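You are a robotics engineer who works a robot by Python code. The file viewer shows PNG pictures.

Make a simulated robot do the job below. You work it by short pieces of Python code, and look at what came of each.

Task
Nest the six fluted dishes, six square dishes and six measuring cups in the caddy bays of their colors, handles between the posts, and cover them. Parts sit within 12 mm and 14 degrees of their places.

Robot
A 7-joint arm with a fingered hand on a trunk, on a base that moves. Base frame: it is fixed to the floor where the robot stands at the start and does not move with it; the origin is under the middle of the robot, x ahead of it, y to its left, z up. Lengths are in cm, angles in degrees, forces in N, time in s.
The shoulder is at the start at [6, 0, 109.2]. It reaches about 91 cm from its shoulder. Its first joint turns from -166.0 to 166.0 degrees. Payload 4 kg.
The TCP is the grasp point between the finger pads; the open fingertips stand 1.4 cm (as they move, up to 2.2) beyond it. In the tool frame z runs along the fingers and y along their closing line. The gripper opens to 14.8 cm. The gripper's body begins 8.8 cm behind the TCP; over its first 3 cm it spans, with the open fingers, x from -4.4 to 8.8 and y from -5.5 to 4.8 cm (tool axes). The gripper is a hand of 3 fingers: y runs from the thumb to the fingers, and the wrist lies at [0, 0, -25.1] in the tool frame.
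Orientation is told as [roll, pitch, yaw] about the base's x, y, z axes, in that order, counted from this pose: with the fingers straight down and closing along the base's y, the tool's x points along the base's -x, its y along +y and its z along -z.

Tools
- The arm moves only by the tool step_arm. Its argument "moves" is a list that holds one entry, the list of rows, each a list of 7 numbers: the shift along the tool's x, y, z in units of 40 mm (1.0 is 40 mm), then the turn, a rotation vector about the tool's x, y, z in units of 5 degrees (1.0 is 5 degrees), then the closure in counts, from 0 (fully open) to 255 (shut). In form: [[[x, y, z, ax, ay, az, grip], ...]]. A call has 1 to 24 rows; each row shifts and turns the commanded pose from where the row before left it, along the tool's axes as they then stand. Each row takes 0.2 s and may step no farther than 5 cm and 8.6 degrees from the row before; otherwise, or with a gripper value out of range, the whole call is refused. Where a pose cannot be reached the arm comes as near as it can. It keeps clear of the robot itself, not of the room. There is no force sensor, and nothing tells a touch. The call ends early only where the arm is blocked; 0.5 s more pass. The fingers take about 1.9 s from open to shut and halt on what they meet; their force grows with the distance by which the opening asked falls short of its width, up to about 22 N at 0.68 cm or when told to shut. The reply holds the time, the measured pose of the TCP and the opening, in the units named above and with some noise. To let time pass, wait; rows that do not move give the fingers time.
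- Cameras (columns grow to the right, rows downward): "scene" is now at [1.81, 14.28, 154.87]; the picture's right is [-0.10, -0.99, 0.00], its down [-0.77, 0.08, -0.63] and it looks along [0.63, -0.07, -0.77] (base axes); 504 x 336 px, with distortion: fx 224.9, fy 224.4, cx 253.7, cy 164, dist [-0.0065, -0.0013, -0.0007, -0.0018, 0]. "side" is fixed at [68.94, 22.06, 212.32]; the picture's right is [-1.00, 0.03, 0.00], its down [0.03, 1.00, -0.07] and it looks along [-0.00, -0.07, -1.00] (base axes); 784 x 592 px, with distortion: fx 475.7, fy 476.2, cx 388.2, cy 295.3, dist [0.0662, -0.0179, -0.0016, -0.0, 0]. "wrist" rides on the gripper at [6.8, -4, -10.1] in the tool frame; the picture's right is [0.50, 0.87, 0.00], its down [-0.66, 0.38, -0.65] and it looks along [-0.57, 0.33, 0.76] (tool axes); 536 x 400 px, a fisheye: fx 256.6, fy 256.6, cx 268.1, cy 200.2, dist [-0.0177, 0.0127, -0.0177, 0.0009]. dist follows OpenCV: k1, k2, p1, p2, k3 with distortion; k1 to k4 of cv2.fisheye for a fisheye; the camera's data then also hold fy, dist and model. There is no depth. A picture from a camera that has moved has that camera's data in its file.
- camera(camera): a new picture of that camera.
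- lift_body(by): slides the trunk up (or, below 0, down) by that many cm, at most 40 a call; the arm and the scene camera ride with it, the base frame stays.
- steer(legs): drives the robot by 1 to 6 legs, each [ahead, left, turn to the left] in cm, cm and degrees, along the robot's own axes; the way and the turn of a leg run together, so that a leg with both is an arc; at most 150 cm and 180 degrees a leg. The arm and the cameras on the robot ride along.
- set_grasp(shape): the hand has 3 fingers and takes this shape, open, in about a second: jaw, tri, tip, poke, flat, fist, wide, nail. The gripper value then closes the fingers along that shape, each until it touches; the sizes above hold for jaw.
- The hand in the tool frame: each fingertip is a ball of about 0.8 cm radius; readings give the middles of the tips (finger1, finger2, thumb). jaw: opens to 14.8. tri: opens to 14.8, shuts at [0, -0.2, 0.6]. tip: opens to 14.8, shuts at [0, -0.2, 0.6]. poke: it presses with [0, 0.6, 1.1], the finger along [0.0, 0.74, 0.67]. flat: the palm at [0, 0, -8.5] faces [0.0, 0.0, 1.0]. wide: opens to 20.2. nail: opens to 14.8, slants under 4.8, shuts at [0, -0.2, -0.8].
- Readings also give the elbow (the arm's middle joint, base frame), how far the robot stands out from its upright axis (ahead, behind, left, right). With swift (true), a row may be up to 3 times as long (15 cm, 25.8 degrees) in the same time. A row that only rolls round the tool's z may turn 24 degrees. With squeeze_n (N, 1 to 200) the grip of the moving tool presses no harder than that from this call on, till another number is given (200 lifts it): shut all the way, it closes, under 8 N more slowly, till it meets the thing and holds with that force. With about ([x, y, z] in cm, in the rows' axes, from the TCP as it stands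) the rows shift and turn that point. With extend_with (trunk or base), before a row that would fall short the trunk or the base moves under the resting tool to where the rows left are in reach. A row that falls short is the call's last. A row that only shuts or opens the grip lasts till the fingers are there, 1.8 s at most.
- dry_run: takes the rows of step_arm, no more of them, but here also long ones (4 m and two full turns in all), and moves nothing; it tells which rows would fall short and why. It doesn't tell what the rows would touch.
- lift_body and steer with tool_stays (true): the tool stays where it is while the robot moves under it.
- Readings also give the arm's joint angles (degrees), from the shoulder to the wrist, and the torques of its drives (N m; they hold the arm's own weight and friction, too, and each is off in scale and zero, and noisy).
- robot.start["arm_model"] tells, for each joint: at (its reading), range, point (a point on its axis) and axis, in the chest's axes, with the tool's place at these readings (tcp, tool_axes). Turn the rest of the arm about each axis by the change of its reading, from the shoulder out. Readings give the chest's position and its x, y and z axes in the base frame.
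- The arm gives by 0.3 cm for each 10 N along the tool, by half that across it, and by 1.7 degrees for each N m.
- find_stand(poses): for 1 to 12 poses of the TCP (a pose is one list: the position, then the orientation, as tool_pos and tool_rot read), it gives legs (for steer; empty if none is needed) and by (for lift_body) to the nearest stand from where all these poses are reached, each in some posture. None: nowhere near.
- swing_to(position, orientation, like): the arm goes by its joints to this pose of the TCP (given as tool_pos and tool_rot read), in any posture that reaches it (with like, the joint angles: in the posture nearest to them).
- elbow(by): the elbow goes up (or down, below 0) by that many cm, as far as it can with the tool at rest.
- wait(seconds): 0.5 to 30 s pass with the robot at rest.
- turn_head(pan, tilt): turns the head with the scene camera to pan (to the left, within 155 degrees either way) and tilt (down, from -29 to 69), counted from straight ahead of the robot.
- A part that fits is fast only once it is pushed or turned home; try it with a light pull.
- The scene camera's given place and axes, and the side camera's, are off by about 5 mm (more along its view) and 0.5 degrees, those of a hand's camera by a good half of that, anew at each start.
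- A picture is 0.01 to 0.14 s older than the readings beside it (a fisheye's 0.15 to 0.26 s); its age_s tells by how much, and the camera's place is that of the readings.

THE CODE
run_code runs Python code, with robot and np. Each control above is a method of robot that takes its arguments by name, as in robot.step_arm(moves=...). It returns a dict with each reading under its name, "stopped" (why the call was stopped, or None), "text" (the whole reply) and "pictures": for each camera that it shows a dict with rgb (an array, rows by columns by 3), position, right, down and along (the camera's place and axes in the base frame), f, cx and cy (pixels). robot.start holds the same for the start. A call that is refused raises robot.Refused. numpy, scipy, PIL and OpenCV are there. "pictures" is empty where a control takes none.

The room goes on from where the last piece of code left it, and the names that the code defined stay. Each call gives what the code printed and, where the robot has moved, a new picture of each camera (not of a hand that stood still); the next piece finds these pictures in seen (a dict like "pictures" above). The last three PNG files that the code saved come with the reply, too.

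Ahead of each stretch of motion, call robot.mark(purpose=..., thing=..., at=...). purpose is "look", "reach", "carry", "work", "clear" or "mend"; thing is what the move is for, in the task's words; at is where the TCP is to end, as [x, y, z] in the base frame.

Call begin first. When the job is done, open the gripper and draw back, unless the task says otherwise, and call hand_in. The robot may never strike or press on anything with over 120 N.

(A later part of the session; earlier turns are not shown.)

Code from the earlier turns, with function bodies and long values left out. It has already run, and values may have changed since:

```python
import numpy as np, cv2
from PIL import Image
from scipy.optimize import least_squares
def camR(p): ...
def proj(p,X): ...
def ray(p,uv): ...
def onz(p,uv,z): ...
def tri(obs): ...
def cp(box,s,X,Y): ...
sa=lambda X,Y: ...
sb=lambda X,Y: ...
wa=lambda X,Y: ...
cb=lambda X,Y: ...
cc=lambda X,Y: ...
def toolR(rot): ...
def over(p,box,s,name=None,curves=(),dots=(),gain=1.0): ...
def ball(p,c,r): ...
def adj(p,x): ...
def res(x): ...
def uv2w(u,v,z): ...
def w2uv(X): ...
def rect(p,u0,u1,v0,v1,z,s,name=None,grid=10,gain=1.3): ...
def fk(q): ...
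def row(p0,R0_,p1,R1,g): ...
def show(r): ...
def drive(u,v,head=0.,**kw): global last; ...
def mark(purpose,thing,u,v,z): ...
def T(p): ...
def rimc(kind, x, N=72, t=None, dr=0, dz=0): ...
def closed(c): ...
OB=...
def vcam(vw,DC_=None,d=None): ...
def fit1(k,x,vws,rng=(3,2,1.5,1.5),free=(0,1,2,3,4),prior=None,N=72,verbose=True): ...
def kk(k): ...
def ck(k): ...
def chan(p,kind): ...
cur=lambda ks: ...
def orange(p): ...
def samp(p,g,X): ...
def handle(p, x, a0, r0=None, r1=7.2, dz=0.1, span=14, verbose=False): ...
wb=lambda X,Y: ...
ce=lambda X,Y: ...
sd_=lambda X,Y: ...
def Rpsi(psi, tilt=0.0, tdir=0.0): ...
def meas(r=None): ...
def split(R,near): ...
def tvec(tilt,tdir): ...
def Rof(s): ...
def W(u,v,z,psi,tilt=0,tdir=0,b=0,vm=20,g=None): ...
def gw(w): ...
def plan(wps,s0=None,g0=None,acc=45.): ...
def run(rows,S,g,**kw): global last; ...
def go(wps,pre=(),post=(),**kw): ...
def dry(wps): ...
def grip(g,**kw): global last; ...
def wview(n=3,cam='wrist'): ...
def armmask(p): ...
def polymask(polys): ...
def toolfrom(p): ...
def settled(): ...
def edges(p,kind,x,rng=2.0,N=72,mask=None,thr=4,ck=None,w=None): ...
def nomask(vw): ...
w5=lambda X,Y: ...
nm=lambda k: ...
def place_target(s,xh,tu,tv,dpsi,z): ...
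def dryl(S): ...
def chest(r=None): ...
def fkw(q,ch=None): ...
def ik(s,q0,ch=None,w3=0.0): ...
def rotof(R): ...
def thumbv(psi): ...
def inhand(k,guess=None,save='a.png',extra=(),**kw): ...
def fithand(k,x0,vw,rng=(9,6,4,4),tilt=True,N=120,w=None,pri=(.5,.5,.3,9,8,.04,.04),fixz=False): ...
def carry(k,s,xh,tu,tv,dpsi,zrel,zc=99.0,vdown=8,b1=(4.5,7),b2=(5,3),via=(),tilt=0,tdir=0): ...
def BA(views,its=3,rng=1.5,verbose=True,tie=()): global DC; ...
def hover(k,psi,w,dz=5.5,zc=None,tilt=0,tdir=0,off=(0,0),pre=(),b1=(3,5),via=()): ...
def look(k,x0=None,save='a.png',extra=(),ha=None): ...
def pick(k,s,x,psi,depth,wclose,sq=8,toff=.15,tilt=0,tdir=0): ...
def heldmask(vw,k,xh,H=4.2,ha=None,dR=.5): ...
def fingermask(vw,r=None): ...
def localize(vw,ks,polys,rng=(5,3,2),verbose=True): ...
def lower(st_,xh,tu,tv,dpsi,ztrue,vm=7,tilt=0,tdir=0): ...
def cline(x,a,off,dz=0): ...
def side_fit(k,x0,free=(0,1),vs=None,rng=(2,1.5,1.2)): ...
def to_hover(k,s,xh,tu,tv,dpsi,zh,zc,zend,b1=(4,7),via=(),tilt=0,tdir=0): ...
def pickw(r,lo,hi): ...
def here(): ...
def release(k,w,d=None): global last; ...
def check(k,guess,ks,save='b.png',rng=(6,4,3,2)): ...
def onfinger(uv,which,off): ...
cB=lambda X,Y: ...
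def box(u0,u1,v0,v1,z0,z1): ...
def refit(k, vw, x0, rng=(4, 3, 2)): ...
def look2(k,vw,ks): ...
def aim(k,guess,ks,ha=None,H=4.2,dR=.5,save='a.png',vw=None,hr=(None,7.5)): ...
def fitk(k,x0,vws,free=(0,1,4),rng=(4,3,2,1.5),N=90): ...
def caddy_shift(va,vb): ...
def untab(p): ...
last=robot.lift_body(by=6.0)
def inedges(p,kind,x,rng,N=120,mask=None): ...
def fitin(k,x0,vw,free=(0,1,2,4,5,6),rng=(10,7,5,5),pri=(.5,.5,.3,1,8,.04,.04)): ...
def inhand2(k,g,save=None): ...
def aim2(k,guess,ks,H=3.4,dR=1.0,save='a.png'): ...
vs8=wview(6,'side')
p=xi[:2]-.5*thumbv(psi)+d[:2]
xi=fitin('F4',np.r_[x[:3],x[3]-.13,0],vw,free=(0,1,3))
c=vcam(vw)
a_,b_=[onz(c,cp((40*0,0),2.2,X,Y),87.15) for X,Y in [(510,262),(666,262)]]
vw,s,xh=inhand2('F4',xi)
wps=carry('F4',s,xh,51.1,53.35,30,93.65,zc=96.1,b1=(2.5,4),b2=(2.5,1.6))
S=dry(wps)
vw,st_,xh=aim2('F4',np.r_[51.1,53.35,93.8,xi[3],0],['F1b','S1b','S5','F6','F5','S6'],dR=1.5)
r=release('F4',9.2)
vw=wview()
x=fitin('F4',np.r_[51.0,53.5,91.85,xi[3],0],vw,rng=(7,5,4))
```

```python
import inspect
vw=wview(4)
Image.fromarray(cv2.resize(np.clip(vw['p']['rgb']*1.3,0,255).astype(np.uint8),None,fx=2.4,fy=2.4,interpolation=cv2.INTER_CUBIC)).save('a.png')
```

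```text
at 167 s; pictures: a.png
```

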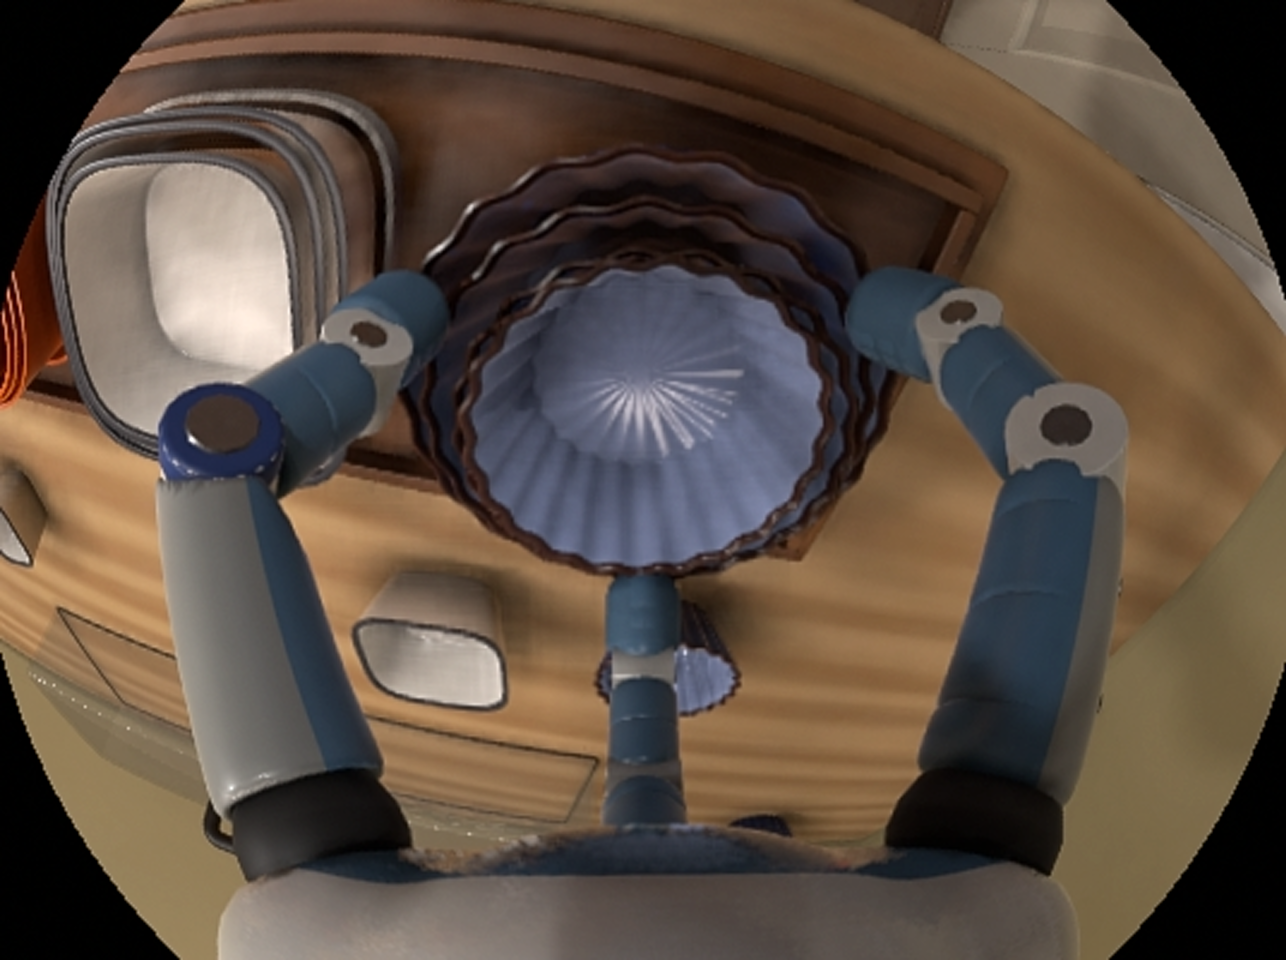

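```python
localize(vw,['F1b','S3b','S5'],fingermask(vw))
x0=OB['F4b'].copy(); x0[3]=4.22-.13
xa=fitin('F4',x0,vw,free=(0,1,2))
xb=fitin('F4',x0,vw,free=(0,1,2,5,6),pri=(.5,.5,.5,1,8,.2,.2))
print(xa,xb)
over(vcam(vw),(150,40,390,270),5,'a.png',[(closed(rimc('F',xa)),(255,255,0)),(closed(rimc('F',xb)),(255,0,255))]+cur(['F1b','F2b','F3b']),gain=1.7)
over(vcam(vw),(150,40,390,270),5,'b.png',[],gain=2.2)
print(last['text'])
```

```text
loc [('F1b', 23), ('S3b', 40), ('S5', 74)] shift [-0.3   0.3   0.21] [ 0.06  0.15 -0.05] med 0.19
F4 inner fit [51.06 53.85 92.46  4.09  0.    0.    0.  ] n 120 med 1.5
F4 inner fit [51.16 53.99 92.23  4.09  0.    0.08 -0.07] n 119 med 0.74
[51.06459634 53.85352282 92.45735818  4.09        0.          0.          0.        ] [51.15531248 53.98825245 92.22536763  4.09        0.          0.0777798  -0.06630684]
time_s: 166.6
tool_pos: [63.72, 36.78, 93.78]
tool_rot: [-0.3, 0.1, -31.8]
grip_width: 9.42
shape: jaw
fingertips: [[4.84, 2.79, 0.54], [-4.85, 2.81, 0.59], [0.04, -5.47, 0.53]]
joint angles: [-30.0, 17.0, -24.2, 138.9, 15.1, 26.5, -81.7]
joint torques: [-0.17, -8.26, -0.41, -3.87, 0.03, -0.22, 0.01]
elbow: [47.52, 42.89, 146.29]
joints allow a turn about the tool's z of: [310.0, -170.0]
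trunk travel left (down, up): [-58.5, 0.5]
robot x, y, heading: [28.74, 43.1, -16.6]
stands out: [43.5, 32.1, 32.7, 30.4]
chest position: [28.59, 43.04, 114.89]
chest axes: [[0.9585, -0.2852, 0.0001], [0.2852, 0.9585, -0.0001], [-0.0001, 0.0001, 1.0]]
head pan, tilt: [-6.0, 50.6]
at 167 s; pictures: a.png, b.png
```

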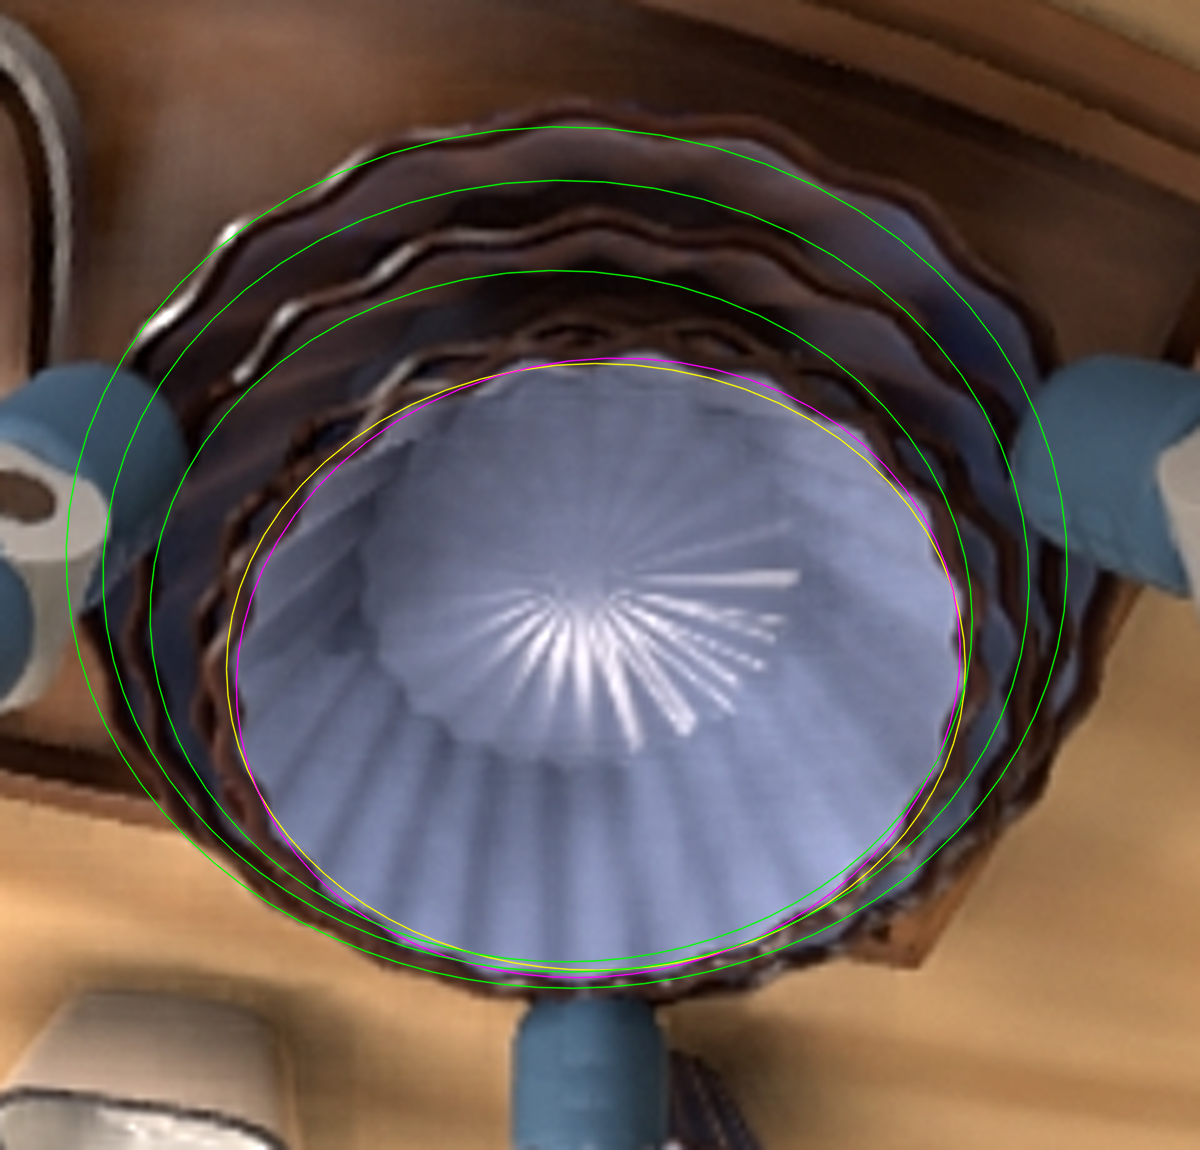

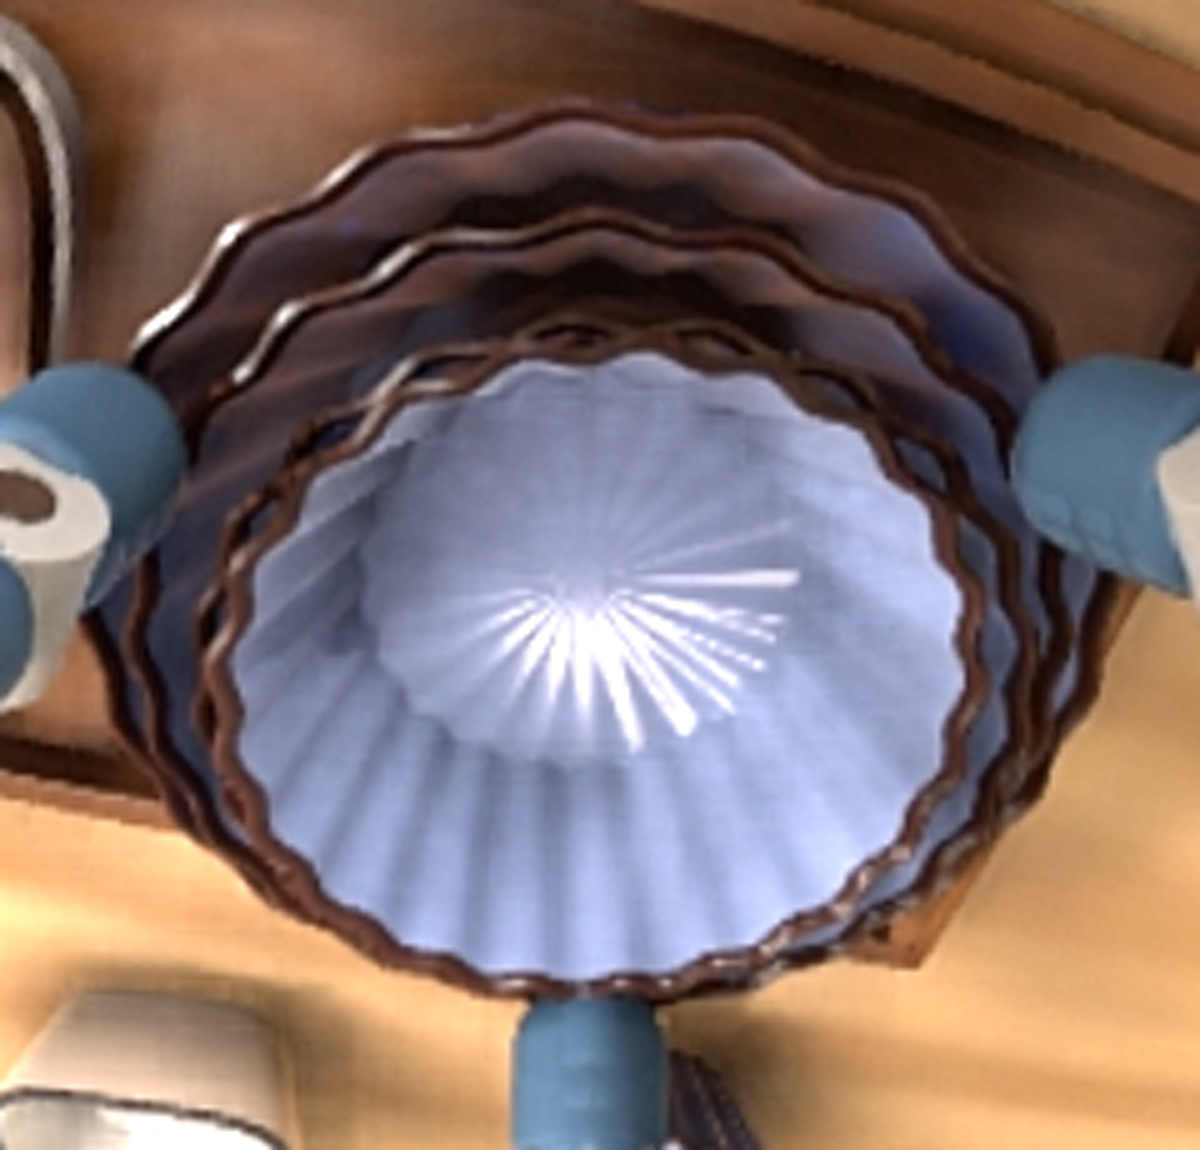

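```python
c=vcam(vw)
def px(pts): return np.array(pts,float)/5+[150,40]-.4
# hand-picked rim centreline points (mid of scallops) in b.png
F1p=px([(135,365),(160,320),(215,265),(270,212),(350,170),(440,132),(520,118),(620,112),(720,122),(810,152),(900,192),(975,255),(1040,330),(1100,600),(1090,690),(1055,760),(95,650),(120,730),(165,800),(220,865)])
F2p=px([(190,440),(240,372),(270,330),(340,297),(410,255),(490,238),(560,225),(650,225),(730,236),(800,258),(870,298),(935,345),(990,400),(1055,560),(1058,650),(1040,740),(145,570),(140,660),(160,740),(195,810)])
F3p=px([(210,590),(240,510),(290,450),(350,415),(410,365),(490,345),(560,325),(640,330),(720,335),(800,362),(880,400),(950,460),(990,530),(1022,600),(1025,700),(1000,775),(960,850),(900,905),(200,690)])
F4p=px([(225,660),(240,570),(290,490),(360,435),(440,390),(520,355),(610,348),(700,352),(790,368),(870,410),(930,485),(965,560),(975,660),(950,760),(905,845),(840,910),(760,955),(660,985),(560,990),(460,975),(360,935),(285,865),(240,770)])
def fitpts(P,x0,free):
    x=np.r_[x0[:5],0,0].astype(float)
    def f(y):
        xx=x.copy(); xx[free]=y; uv=proj(c,rimc('F',xx,N=1440)); return np.r_[np.linalg.norm(uv[None]-P[:,None],axis=2).min(1)]
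    s_=least_squares(f,x[free],diff_step=1e-4); x[free]=s_.x; return x,np.sqrt(np.mean(s_.fun**2))
for k,P in [('F1b',F1p),('F2b',F2p),('F3b',F3p),('F4b',F4p)]:
    for free in ([0,1],[0,1,2],[0,1,2,5,6]):
        x,r=fitpts(P,OB[k],free); print(k,free,x.round(2),round(r,2))
```

```text
F1b [0, 1] [50.83 53.79 91.13  6.04  0.26  0.    0.  ] 1.89
F1b [0, 1, 2] [50.78 53.79 91.51  6.04  0.26  0.    0.  ] 0.59
F1b [0, 1, 2, 5, 6] [50.78 53.81 91.5   6.04  0.26  0.02 -0.  ] 0.53
F2b [0, 1] [51.3  53.97 91.4   5.46  0.    0.    0.  ] 1.12
F2b [0, 1, 2] [51.26 53.97 91.63  5.46  0.    0.    0.  ] 0.65
F2b [0, 1, 2, 5, 6] [51.29 53.97 91.64  5.46  0.    0.03  0.01] 0.61
F3b [0, 1] [51.57 54.26 91.62  4.8   0.    0.    0.  ] 1.73
F3b [0, 1, 2] [51.46 54.17 92.05  4.8   0.    0.    0.  ] 0.73
F3b [0, 1, 2, 5, 6] [51.44 54.17 92.05  4.8   0.   -0.02 -0.  ] 0.71
F4b [0, 1] [51.16 53.97 92.18  4.22  0.    0.    0.  ] 3.27
F4b [0, 1, 2] [50.96 53.91 92.66  4.22  0.    0.    0.  ] 2.17
F4b [0, 1, 2, 5, 6] [51.04 54.03 92.43  4.22  0.    0.09 -0.08] 0.92
at 167 s; pictures: none, as the robot has not moved
```

```python
c=here(); mark('clear',nm('F4'),c[0],c[1],c[2]+1.5)
go([W(c[0],c[1],c[2]+1.5,c[3],vm=8)])
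vw=wview(4); s=settled(); print(s.round(2))
localize(vw,['F1b','S3b','S5'],fingermask(vw))
x0=OB['F4b'].copy(); x0[3]=4.22-.13
xa=fitin('F4',x0,vw,free=(0,1,2))
xb=fitin('F4',x0,vw,free=(0,1,2,5,6),pri=(.5,.5,.5,1,8,.2,.2))
over(vcam(vw),(150,20,390,250),5,'b.png',[],gain=2.0)
over(vcam(vw),(150,20,390,250),5,'a.png',[(closed(rimc('F',xa)),(255,255,0)),(closed(rimc('F',xb)),(255,0,255))]+cur(['F1b','F2b','F3b']),gain=1.7)
```

```text
t=167.6 stop: None tcp uvz [50.81 53.22] 95.25 psi -105.3 tilt 0.3 w 9.39 tips [[4.69, 2.81, 0.65], [-4.64, 2.78, 0.61], [0.04, -5.47, 0.53]]
   q [-31.5, 14.5, -25.7, 138.3, 12.3, 29.3, -79.1] elb [31.8 54.2] 146.78 base [15.32 49.49] -0.1 chest z 114.89 tq [-0.21, -7.45, -0.7, -4.2, 0.0, 0.05, 0.03]
   rows 2 err [-0.02 -0.07  0.11 -0.21 -0.26  0.18]
[  50.74   53.25   95.21 -105.18   -0.27    0.18]
   loc [('F1b', 36), ('S3b', 39), ('S5', 90)] shift [-0.28  0.31 -0.23] [0.04 0.07 0.05] med 0.22
F4 inner fit [51.48 53.86 91.94  4.09  0.    0.    0.  ] n 118 med 0.74
F4 inner fit [51.47 53.87 91.96  4.09  0.   -0.   -0.01] n 119 med 0.74
at 168 s; pictures: scene, wrist, side, b.png, a.png
```

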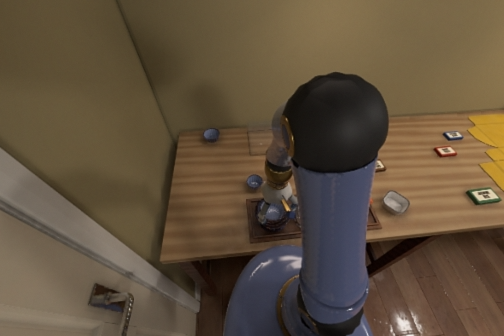

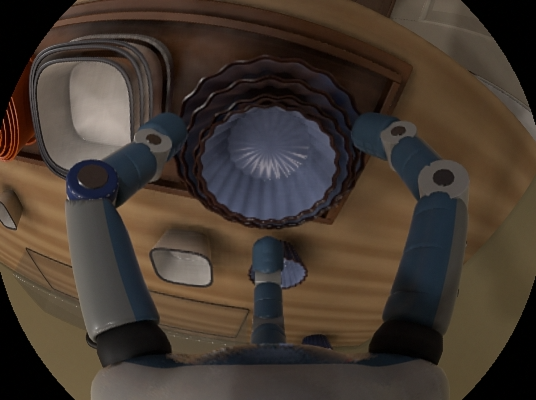

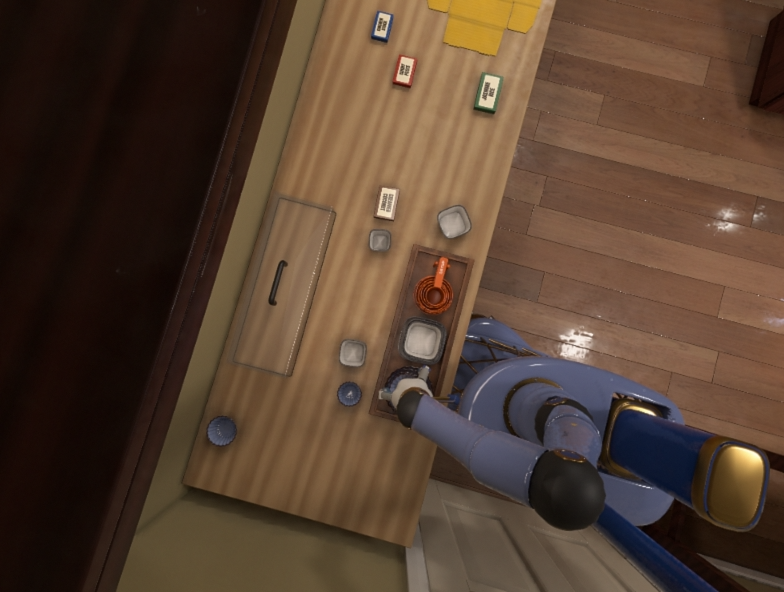

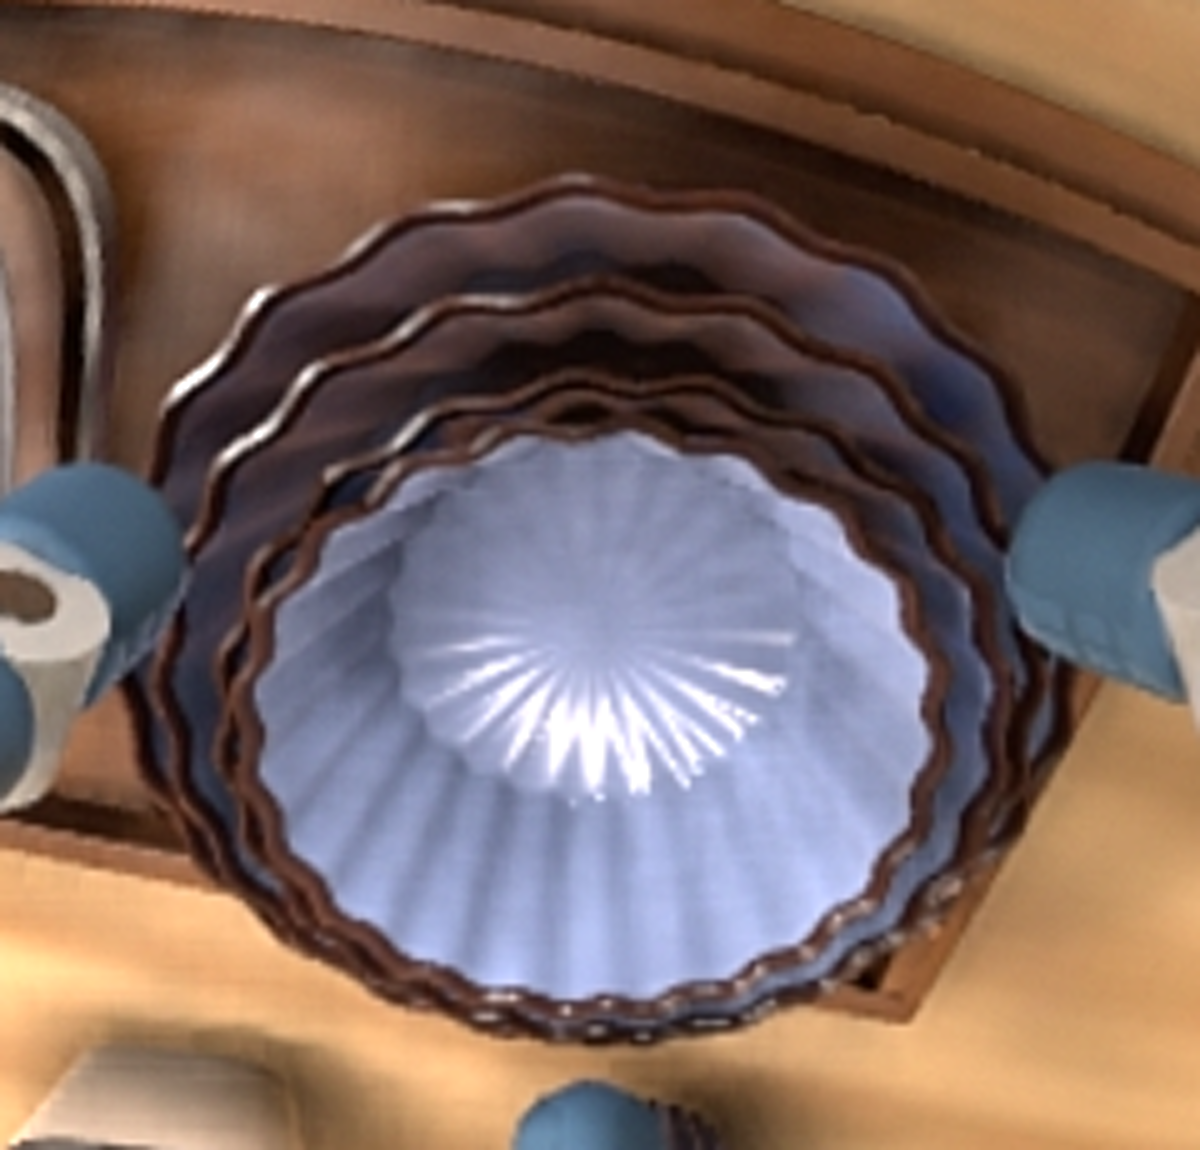

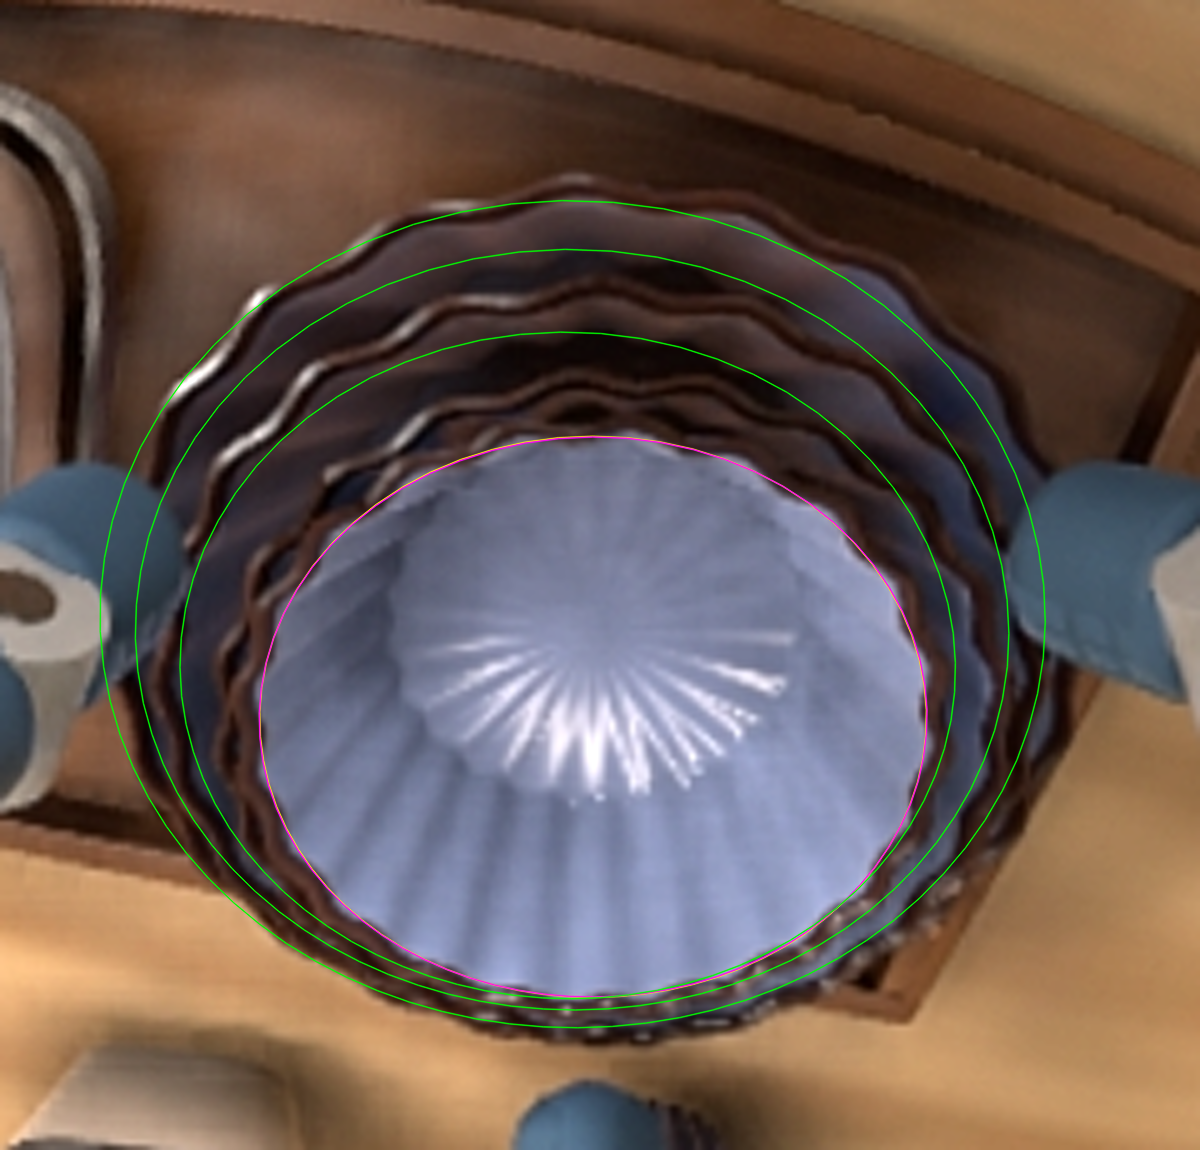

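```python
c=vcam(vw)
def px(pts): return np.array(pts,float)/5+[150,20]-.4
F1p=px([(165,420),(200,380),(250,315),(320,268),(400,222),(480,205),(560,188),(650,195),(740,202),(820,245),(900,275),(970,350),(1025,440),(1070,700),(1055,780),(135,720),(160,820),(220,885),(290,945)])
F2p=px([(200,520),(240,450),(300,385),(370,345),(440,310),(520,297),(600,286),(680,298),(760,310),(830,355),(900,385),(960,455),(1000,530),(1030,700),(1020,780),(170,640),(175,720),(195,820)])
F3p=px([(250,590),(290,530),(335,475),(395,440),(450,405),(520,395),(590,380),(660,392),(740,402),(810,430),(880,480),(940,540),(975,610),(1000,700),(990,770),(970,840),(920,905),(228,660),(225,740)])
for k,P in [('F1b',F1p),('F2b',F2p),('F3b',F3p)]:
    for free in ([0,1],[0,1,2]):
        x,r=fitpts(P,OB[k],free); print(k,free,x.round(2),round(r,2))
def pinch_tcp(x,psi,tilt,depth=.7):
    e=np.array([np.cos(np.radians(psi)),np.sin(np.radians(psi)),0]); R=Rpsi(psi,tilt,psi)
    wall=np.r_[x[:2],x[2]-depth]-(x[3]-.45*depth)*e
    return wall+.23*R[:,1]-.55*R[:,2],R
PH,TH=-5,23
x5=OB['F5'].copy(); x5[2]=89.97
p5,R5=pinch_tcp(x5,PH,TH); h5=p5-5*R5[:,2]; print(p5,h5)
tv=tvec(TH,PH)
dryl([(56,57,97,-90),np.r_[h5[0]-6,h5[1]-2,96.5,PH,tv],np.r_[h5,PH,tv],np.r_[p5,PH,tv],np.r_[p5+[-2,0,3],PH,tv],np.r_[70,66,98,-50,tvec(TH,-50)],np.r_[51.3,57,98,-95,tvec(TH,-95)],np.r_[51.3,57,93.5,-95,tvec(TH,-95)]])
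```

```text
F1b [0, 1] [50.89 53.73 91.13  6.04  0.26  0.    0.  ] 2.06
F1b [0, 1, 2] [50.83 53.74 91.56  6.04  0.26  0.    0.  ] 1.15
F2b [0, 1] [51.32 53.91 91.4   5.46  0.    0.    0.  ] 1.12
F2b [0, 1, 2] [51.29 53.9  91.59  5.46  0.    0.    0.  ] 0.95
F3b [0, 1] [51.61 54.15 91.62  4.8   0.    0.    0.  ] 1.25
F3b [0, 1, 2] [51.54 54.1  91.97  4.8   0.    0.    0.  ] 0.67
[89.78510995 75.65188379 89.68640951] [87.83888856 75.8221561  94.28893378]
every row is in reach
at 168 s; pictures: scene, wrist, side
```

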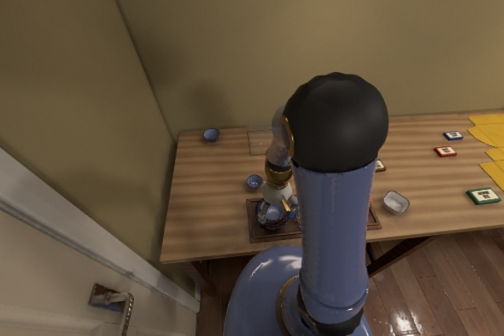

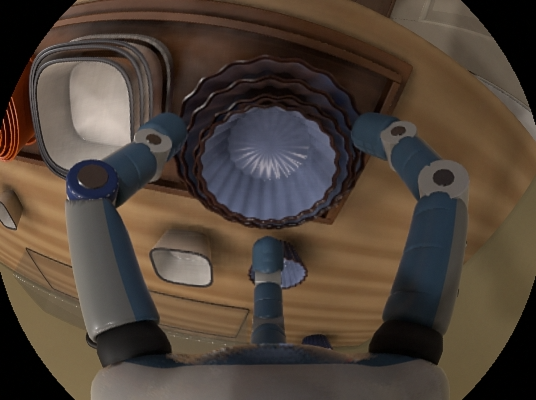

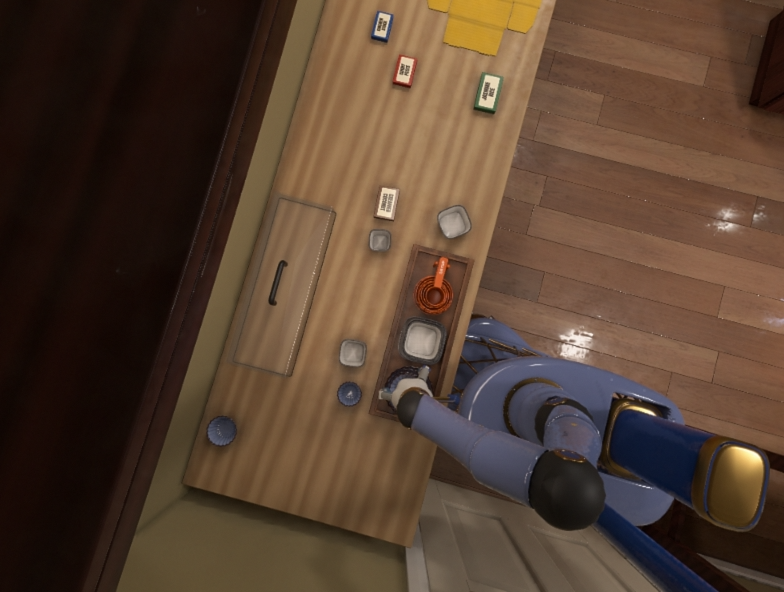

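```python
OB['F1b']=np.array([50.9,53.7,91.2,6.1,0]); OB['F2b']=np.array([51.32,53.9,91.45,5.46,0]); OB['F3b']=np.array([51.58,54.1,91.7,4.82,0]); OB['F4b']=np.array([51.47,53.87,91.92,4.22,0])
mark('reach',nm('F5'),*p5)
c=here()
wps=[W(c[0]+3,c[1]+2,96.2,c[3]+6,b=(3,8),vm=20),W(h5[0]-4,h5[1]-1.2,96.2,PH,TH,PH,b=(8,3),g=gw(2.9),vm=22),W(*h5,PH,TH,PH,vm=14)]
dry(wps)
go(wps)
vw=wview(4); s=settled(); print(s.round(2))
x=fitin('F5',np.r_[x5[:3],3.51,0],vw,free=(0,1,2))
over(vcam(vw),(68,0,468,330),2.5,'a.png',[(closed(rimc('F',x)),(255,255,0)),closed(rimc('F',x5))],gain=1.5)
vs9=wview(6,'side')
```

```text
17 every row is in reach
t=171.6 stop: None tcp uvz [87.79 75.73] 94.26 psi -5.2 tilt 22.8 w 2.88 tips [[1.92, 1.1, 0.62], [-1.93, 1.09, 0.59], [0.02, -2.38, 0.56]]
   q [-27.0, 64.1, -3.3, 48.4, -11.7, 48.3, -142.4] elb [49.8 63.6] 126.41 base [15.32 49.49] -0.1 chest z 114.9 tq [-0.38, -20.9, -0.56, -6.64, -0.2, -0.45, 0.04]
   rows 17 err [-0.05 -0.09 -0.03 -0.2  -0.06  0.21]
[ 87.91  75.95  94.48  -5.25  -2.1  -22.77]
F5 inner fit [93.26 75.26 89.99  3.51  0.    0.    0.  ] n 102 med 0.52
at 172 s; pictures: scene, wrist, side, a.png
```

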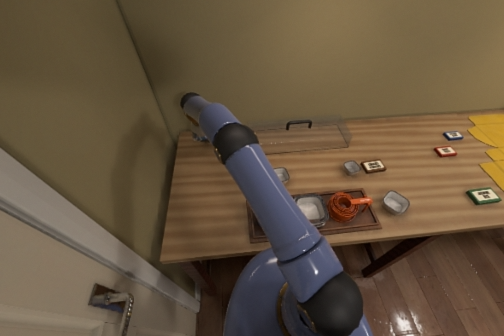

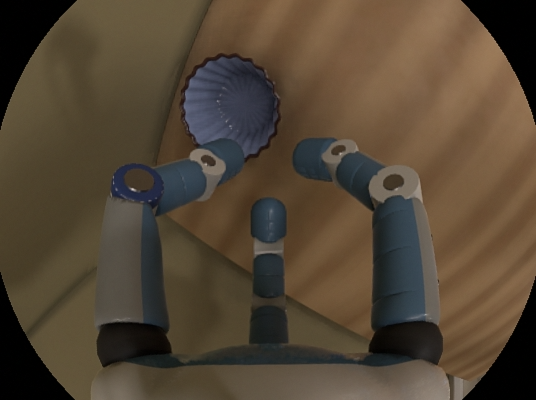

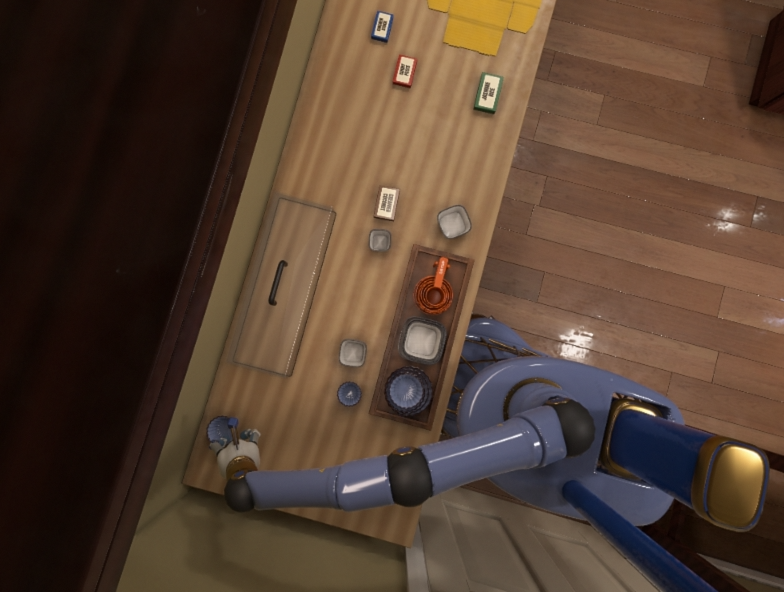

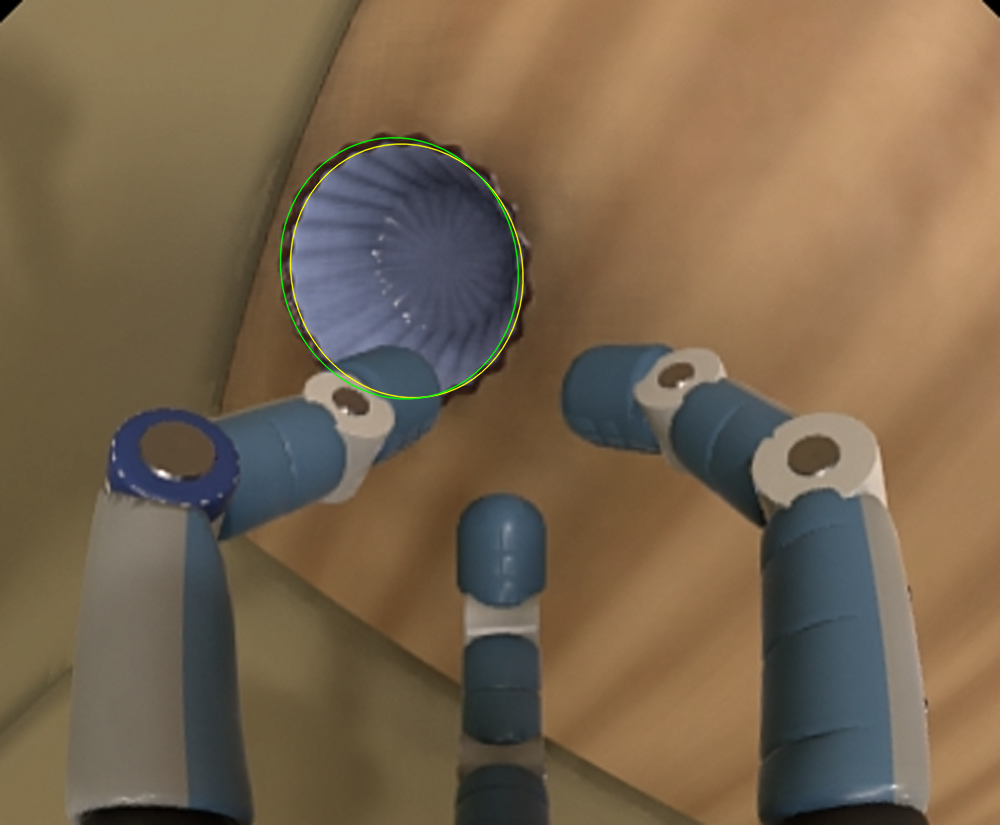

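```python
t_,R_=toolfrom(vw['p']); print('tcp of the picture',t_.round(2))
print(caddy_shift(vs8,vs9))
c9=vcam(vs9)
over(c9,(360,235,485,440),6,'a.png',[],gain=1.8)
over(c9,(375,355,445,425),14,'b.png',cur(['F1b','F4b']),dots=[np.array([50.92,53.6,89.])],gain=2.2)
```

```text
tcp of the picture [87.91 75.95 94.48]
(0.9593875365296922, <function caddy_shift.<locals>.mp at 0x7f06d838ab60>)
at 172 s; pictures: a.png, b.png
```

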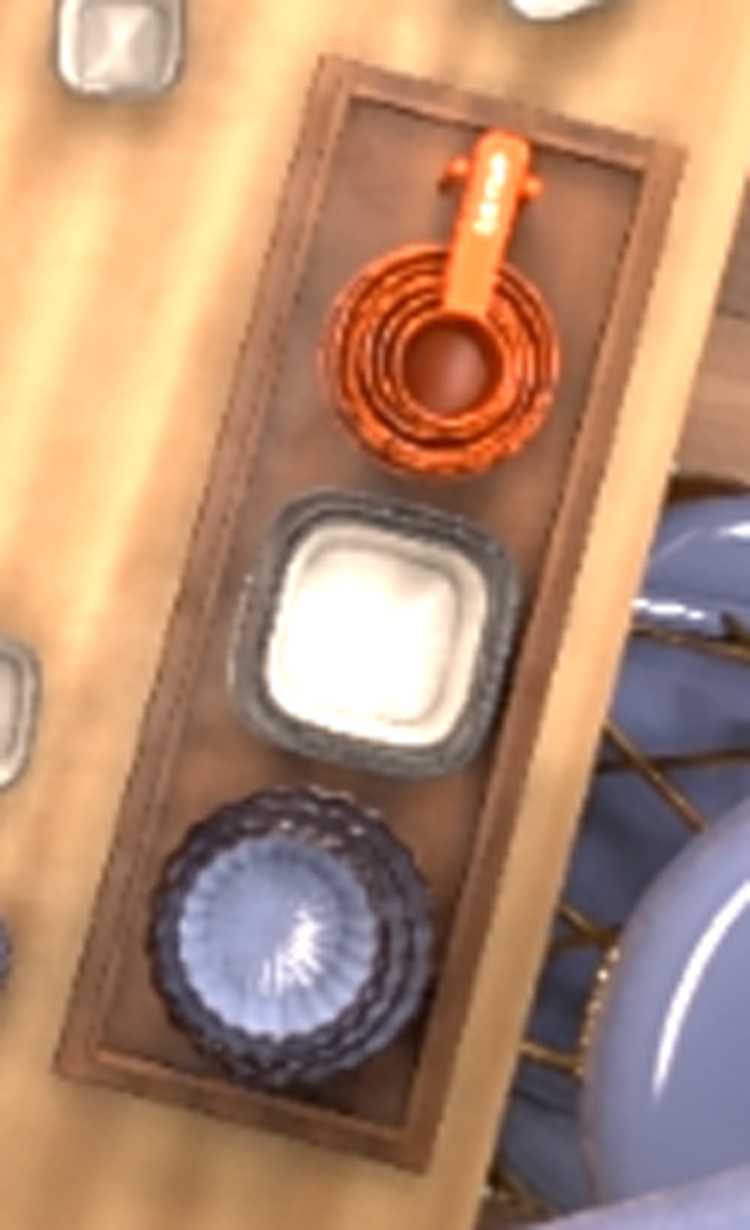

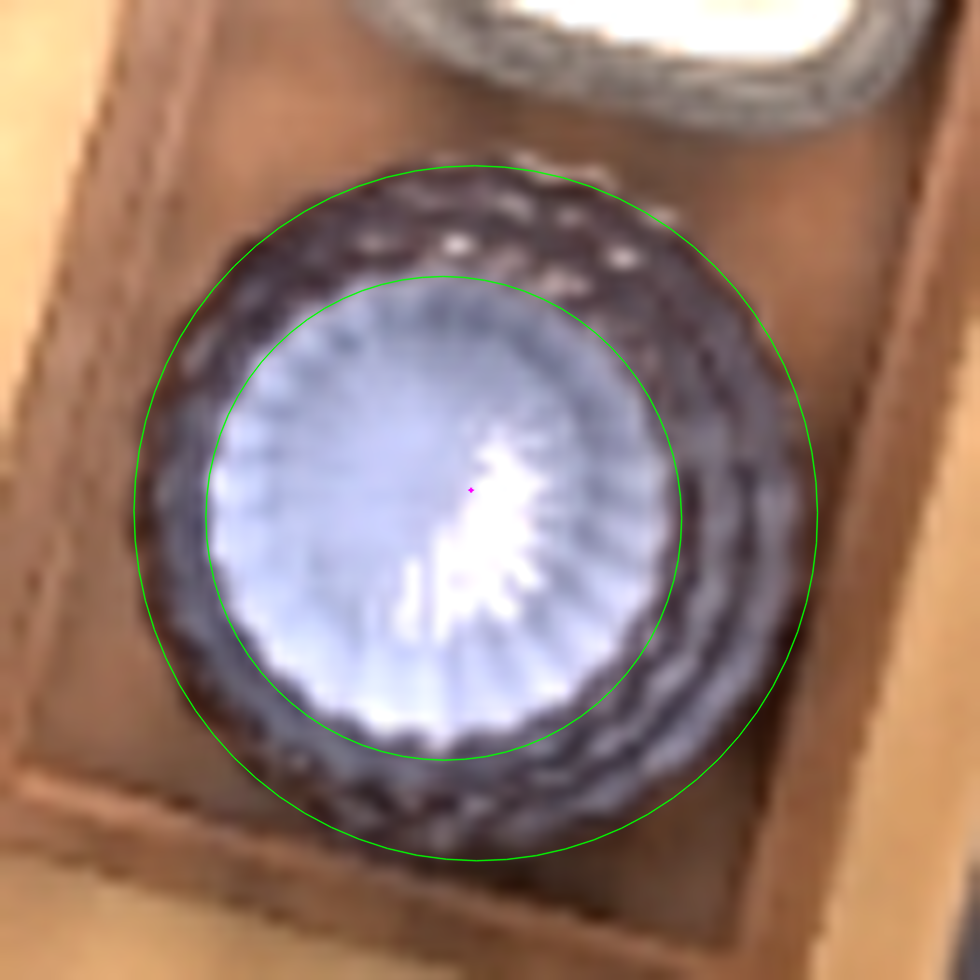

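```python
def sim2d(dx,tilt,mu,depth=.6,zf=2.95+.35,vf=2.8,vt=3.9,T_=.9,vhand=0.,trace=False):
    # x toward the pinch side; z=0 at F4 inner floor; returns final tilt, offset
    H=3.1;Rt=3.74;Rb=2.35;th=.2;zc=1.15;k2=2.2**2; Ho=2.95;ri=2.75;ro=4.1
    body=np.array([[-Rt,H],[-Rb,0],[Rb,0],[Rt,H]])-[0,zc]
    wd=np.array([Rt-Rb,H]);wd/=np.linalg.norm(wd);wn=np.array([wd[1],-wd[0]])
    cp_=np.array([Rt,H-zc])-wd*depth/wd[1]
    fo=cp_+wn*.8; ft=cp_-wn*(.8+th)
    a=np.radians(tilt); Rm=lambda a:np.array([[np.cos(a),-np.sin(a)],[np.sin(a),np.cos(a)]])
    FO=Rm(a)@fo;FT=Rm(a)@ft; pos=np.array([dx,zf+1.0-FO[1]]); FO=FO+pos;FT=FT+pos; n0=Rm(a)@wn
    z0=pos[1]-zc
    v=np.zeros(2);w=0.;dt=2e-4;K=1.2e5;Cd=250
    segs=[(np.array([-ri,0]),np.array([ri,0])),(np.array([ri,0]),np.array([ro,Ho])),(np.array([-ro,Ho]),np.array([-ri,0]))]
    pen0=0;vmax=0;amax=0
    for it in range(int(T_/dt)):
        t=it*dt;B=body@Rm(a).T+pos;F=np.array([0,-981.]);M=0;cs=[]
        for P in B:
            for A_,B_ in segs:
                d=B_-A_;L=np.hypot(*d);d=d/L;n=np.array([-d[1],d[0]]);s_=(P-A_)@d;pe=-(P-A_)@n
                if -.3<s_<L and 0<pe<1.2: cs.append((P,n,pe,np.zeros(2)))
        for Q,(i,j) in [(np.array([ro,Ho]),(2,3)),(np.array([-ro,Ho]),(0,1))]:
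            d=B[j]-B[i];L=np.hypot(*d);d=d/L;n=np.array([-d[1],d[0]]);s_=(Q-B[i])@d;pe=(Q-B[i])@n
            if 0<s_<L and 0<pe<1.2: cs.append((Q,n,pe,np.zeros(2)))
        if it==0: pen0=max([c_[2] for c_ in cs]+[0])
        if pen0>.03: return None
        tt=min(t,.3)
        for Q,vq,rr in [(FO+n0*(vf+vhand)*tt,n0*(vf+vhand)*(t<.3),.8),(FT-n0*(vt-vhand)*tt,-n0*(vt-vhand)*(t<.3),.8+th)]:
            d=B[3]-B[2];L=np.hypot(*d);d=d/L;s_=np.clip((Q-B[2])@d,0,L);P=B[2]+d*s_;n=P-Q;ds=np.hypot(*n)
            if ds<rr: cs.append((P,n/ds,rr-ds,vq))
        for P,n,pe,vq in cs:
            r=P-pos;vp=v+w*np.array([-r[1],r[0]])-vq;fn=max(K*pe-Cd*(vp@n),0);tg=np.array([-n[1],n[0]]);vt_=vp@tg
            f=fn*n-tg*np.clip(vt_*1200,-mu*fn,mu*fn);F=F+f;M+=r[0]*f[1]-r[1]*f[0]
        v=v+F*dt;w+=M/k2*dt;pos=pos+v*dt;a+=w*dt;vmax=max(vmax,np.hypot(*v));amax=max(amax,abs(a))
        if t>.35 and np.hypot(*v)<.3 and abs(w)<.1: break
    return [round(float(q),2) for q in (np.degrees(a),pos[0],pos[1]-zc,z0,np.degrees(amax),vmax)]
import time; t0=time.time()
for tilt,dx in [(0,0),(0,-.7),(0,-1.2),(10,0),(10,-.5),(20,0),(20,.4),(-8,-.7)]:
    print(tilt,dx,[sim2d(dx,tilt,mu) for mu in (.4,.6,.9)],round(time.time()-t0))
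```

```text
0 0 [[-0.0, 0.16, -0.0, 2.13, 6.45, 59.8], [0.0, 0.1, -0.0, 2.13, 6.69, 59.42], [0.0, 0.12, -0.0, 2.13, 6.99, 58.96]] 1
0 -0.7 [[0.0, -0.38, -0.0, 2.13, 5.2, 43.93], [-0.0, -0.4, -0.0, 2.13, 6.8, 43.74], [-4.98, -0.5, 0.2, 2.13, 7.38, 43.66]] 2
0 -1.2 [[4.5, -0.57, 0.77, 2.13, 7.44, 24.22], [2.98, -0.65, 0.77, 2.13, 6.58, 24.15], [0.56, -0.74, 0.73, 2.13, 5.3, 24.03]] 3
10 0 [[0.0, -0.12, -0.0, 1.41, 11.19, 40.62], [0.0, 0.09, -0.0, 1.41, 11.24, 40.61], [0.0, 0.2, -0.0, 1.41, 11.29, 40.37]] 4
10 -0.5 [[0.0, -0.39, -0.0, 1.41, 10.0, 28.41], [-0.0, -0.4, -0.0, 1.41, 10.0, 27.98], [-2.74, -0.45, 0.11, 1.41, 10.0, 27.41]] 5
20 0 [None, None, None] 5
20 0.4 [[-0.03, 0.39, -0.01, 0.75, 20.0, 14.09], [10.33, 0.62, 0.4, 0.75, 20.0, 5.89], [10.65, 0.63, 0.41, 0.75, 20.0, 5.89]] 6
-8 -0.7 [[-0.0, -0.36, -0.0, 2.72, 8.0, 56.66], [0.02, -0.4, -0.01, 2.72, 9.91, 56.74], [-6.3, -0.53, 0.25, 2.72, 9.67, 56.72]] 8
at 172 s; pictures: none, as the robot has not moved
```

```python
xw=np.r_[x[:3],3.64,0]
p5t,R5=pinch_tcp(xw,PH,TH,.65); c=here(); d=c[:3]-t_
p=p5t+d; print(p5t.round(2),p.round(2))
mark('reach',nm('F5'),*p)
r=go([W(*(p-2.2*R5[:,2]),PH,TH,PH,b=(2,1),vm=12),W(*p,PH,TH,PH,vm=8)],post=[255],squeeze_n=8)
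vw=wview(4); s=settled(); print(s.round(2))
xh=fitin('F5',np.r_[x[:3],3.51,0],vw,free=(0,1,2,5,6),pri=(.5,.5,.5,1,8,.2,.2))
over(vcam(vw),(68,0,468,330),2.5,'a.png',[(closed(rimc('F',xh)),(255,255,0))],gain=1.6)
```

```text
[89.5  75.59 89.76] [89.45 75.5  89.62]
t=174.3 stop: None tcp uvz [89.53 75.44] 89.66 psi -4.7 tilt 22.9 w 0.16 tips [[0.59, 0.4, 0.62], [-0.63, 0.28, 0.5], [0.0, -0.86, 0.59]]
   q [-25.5, 71.8, -2.5, 41.2, -12.0, 47.6, -143.5] elb [51.1 63.3] 121.79 base [15.32 49.49] -0.1 chest z 114.9 tq [0.02, -21.23, -0.3, -7.03, -0.2, -0.44, -0.01]
   rows 5 err [ 0.08 -0.05  0.04  0.3   0.13  0.09]
[ 89.46  75.48  89.71  -4.82  -1.97 -22.8 ]
F5 inner fit [93.14 75.28 89.99  3.51  0.   -0.03  0.01] n 93 med 0.76
at 174 s; pictures: scene, wrist, side, a.png
```

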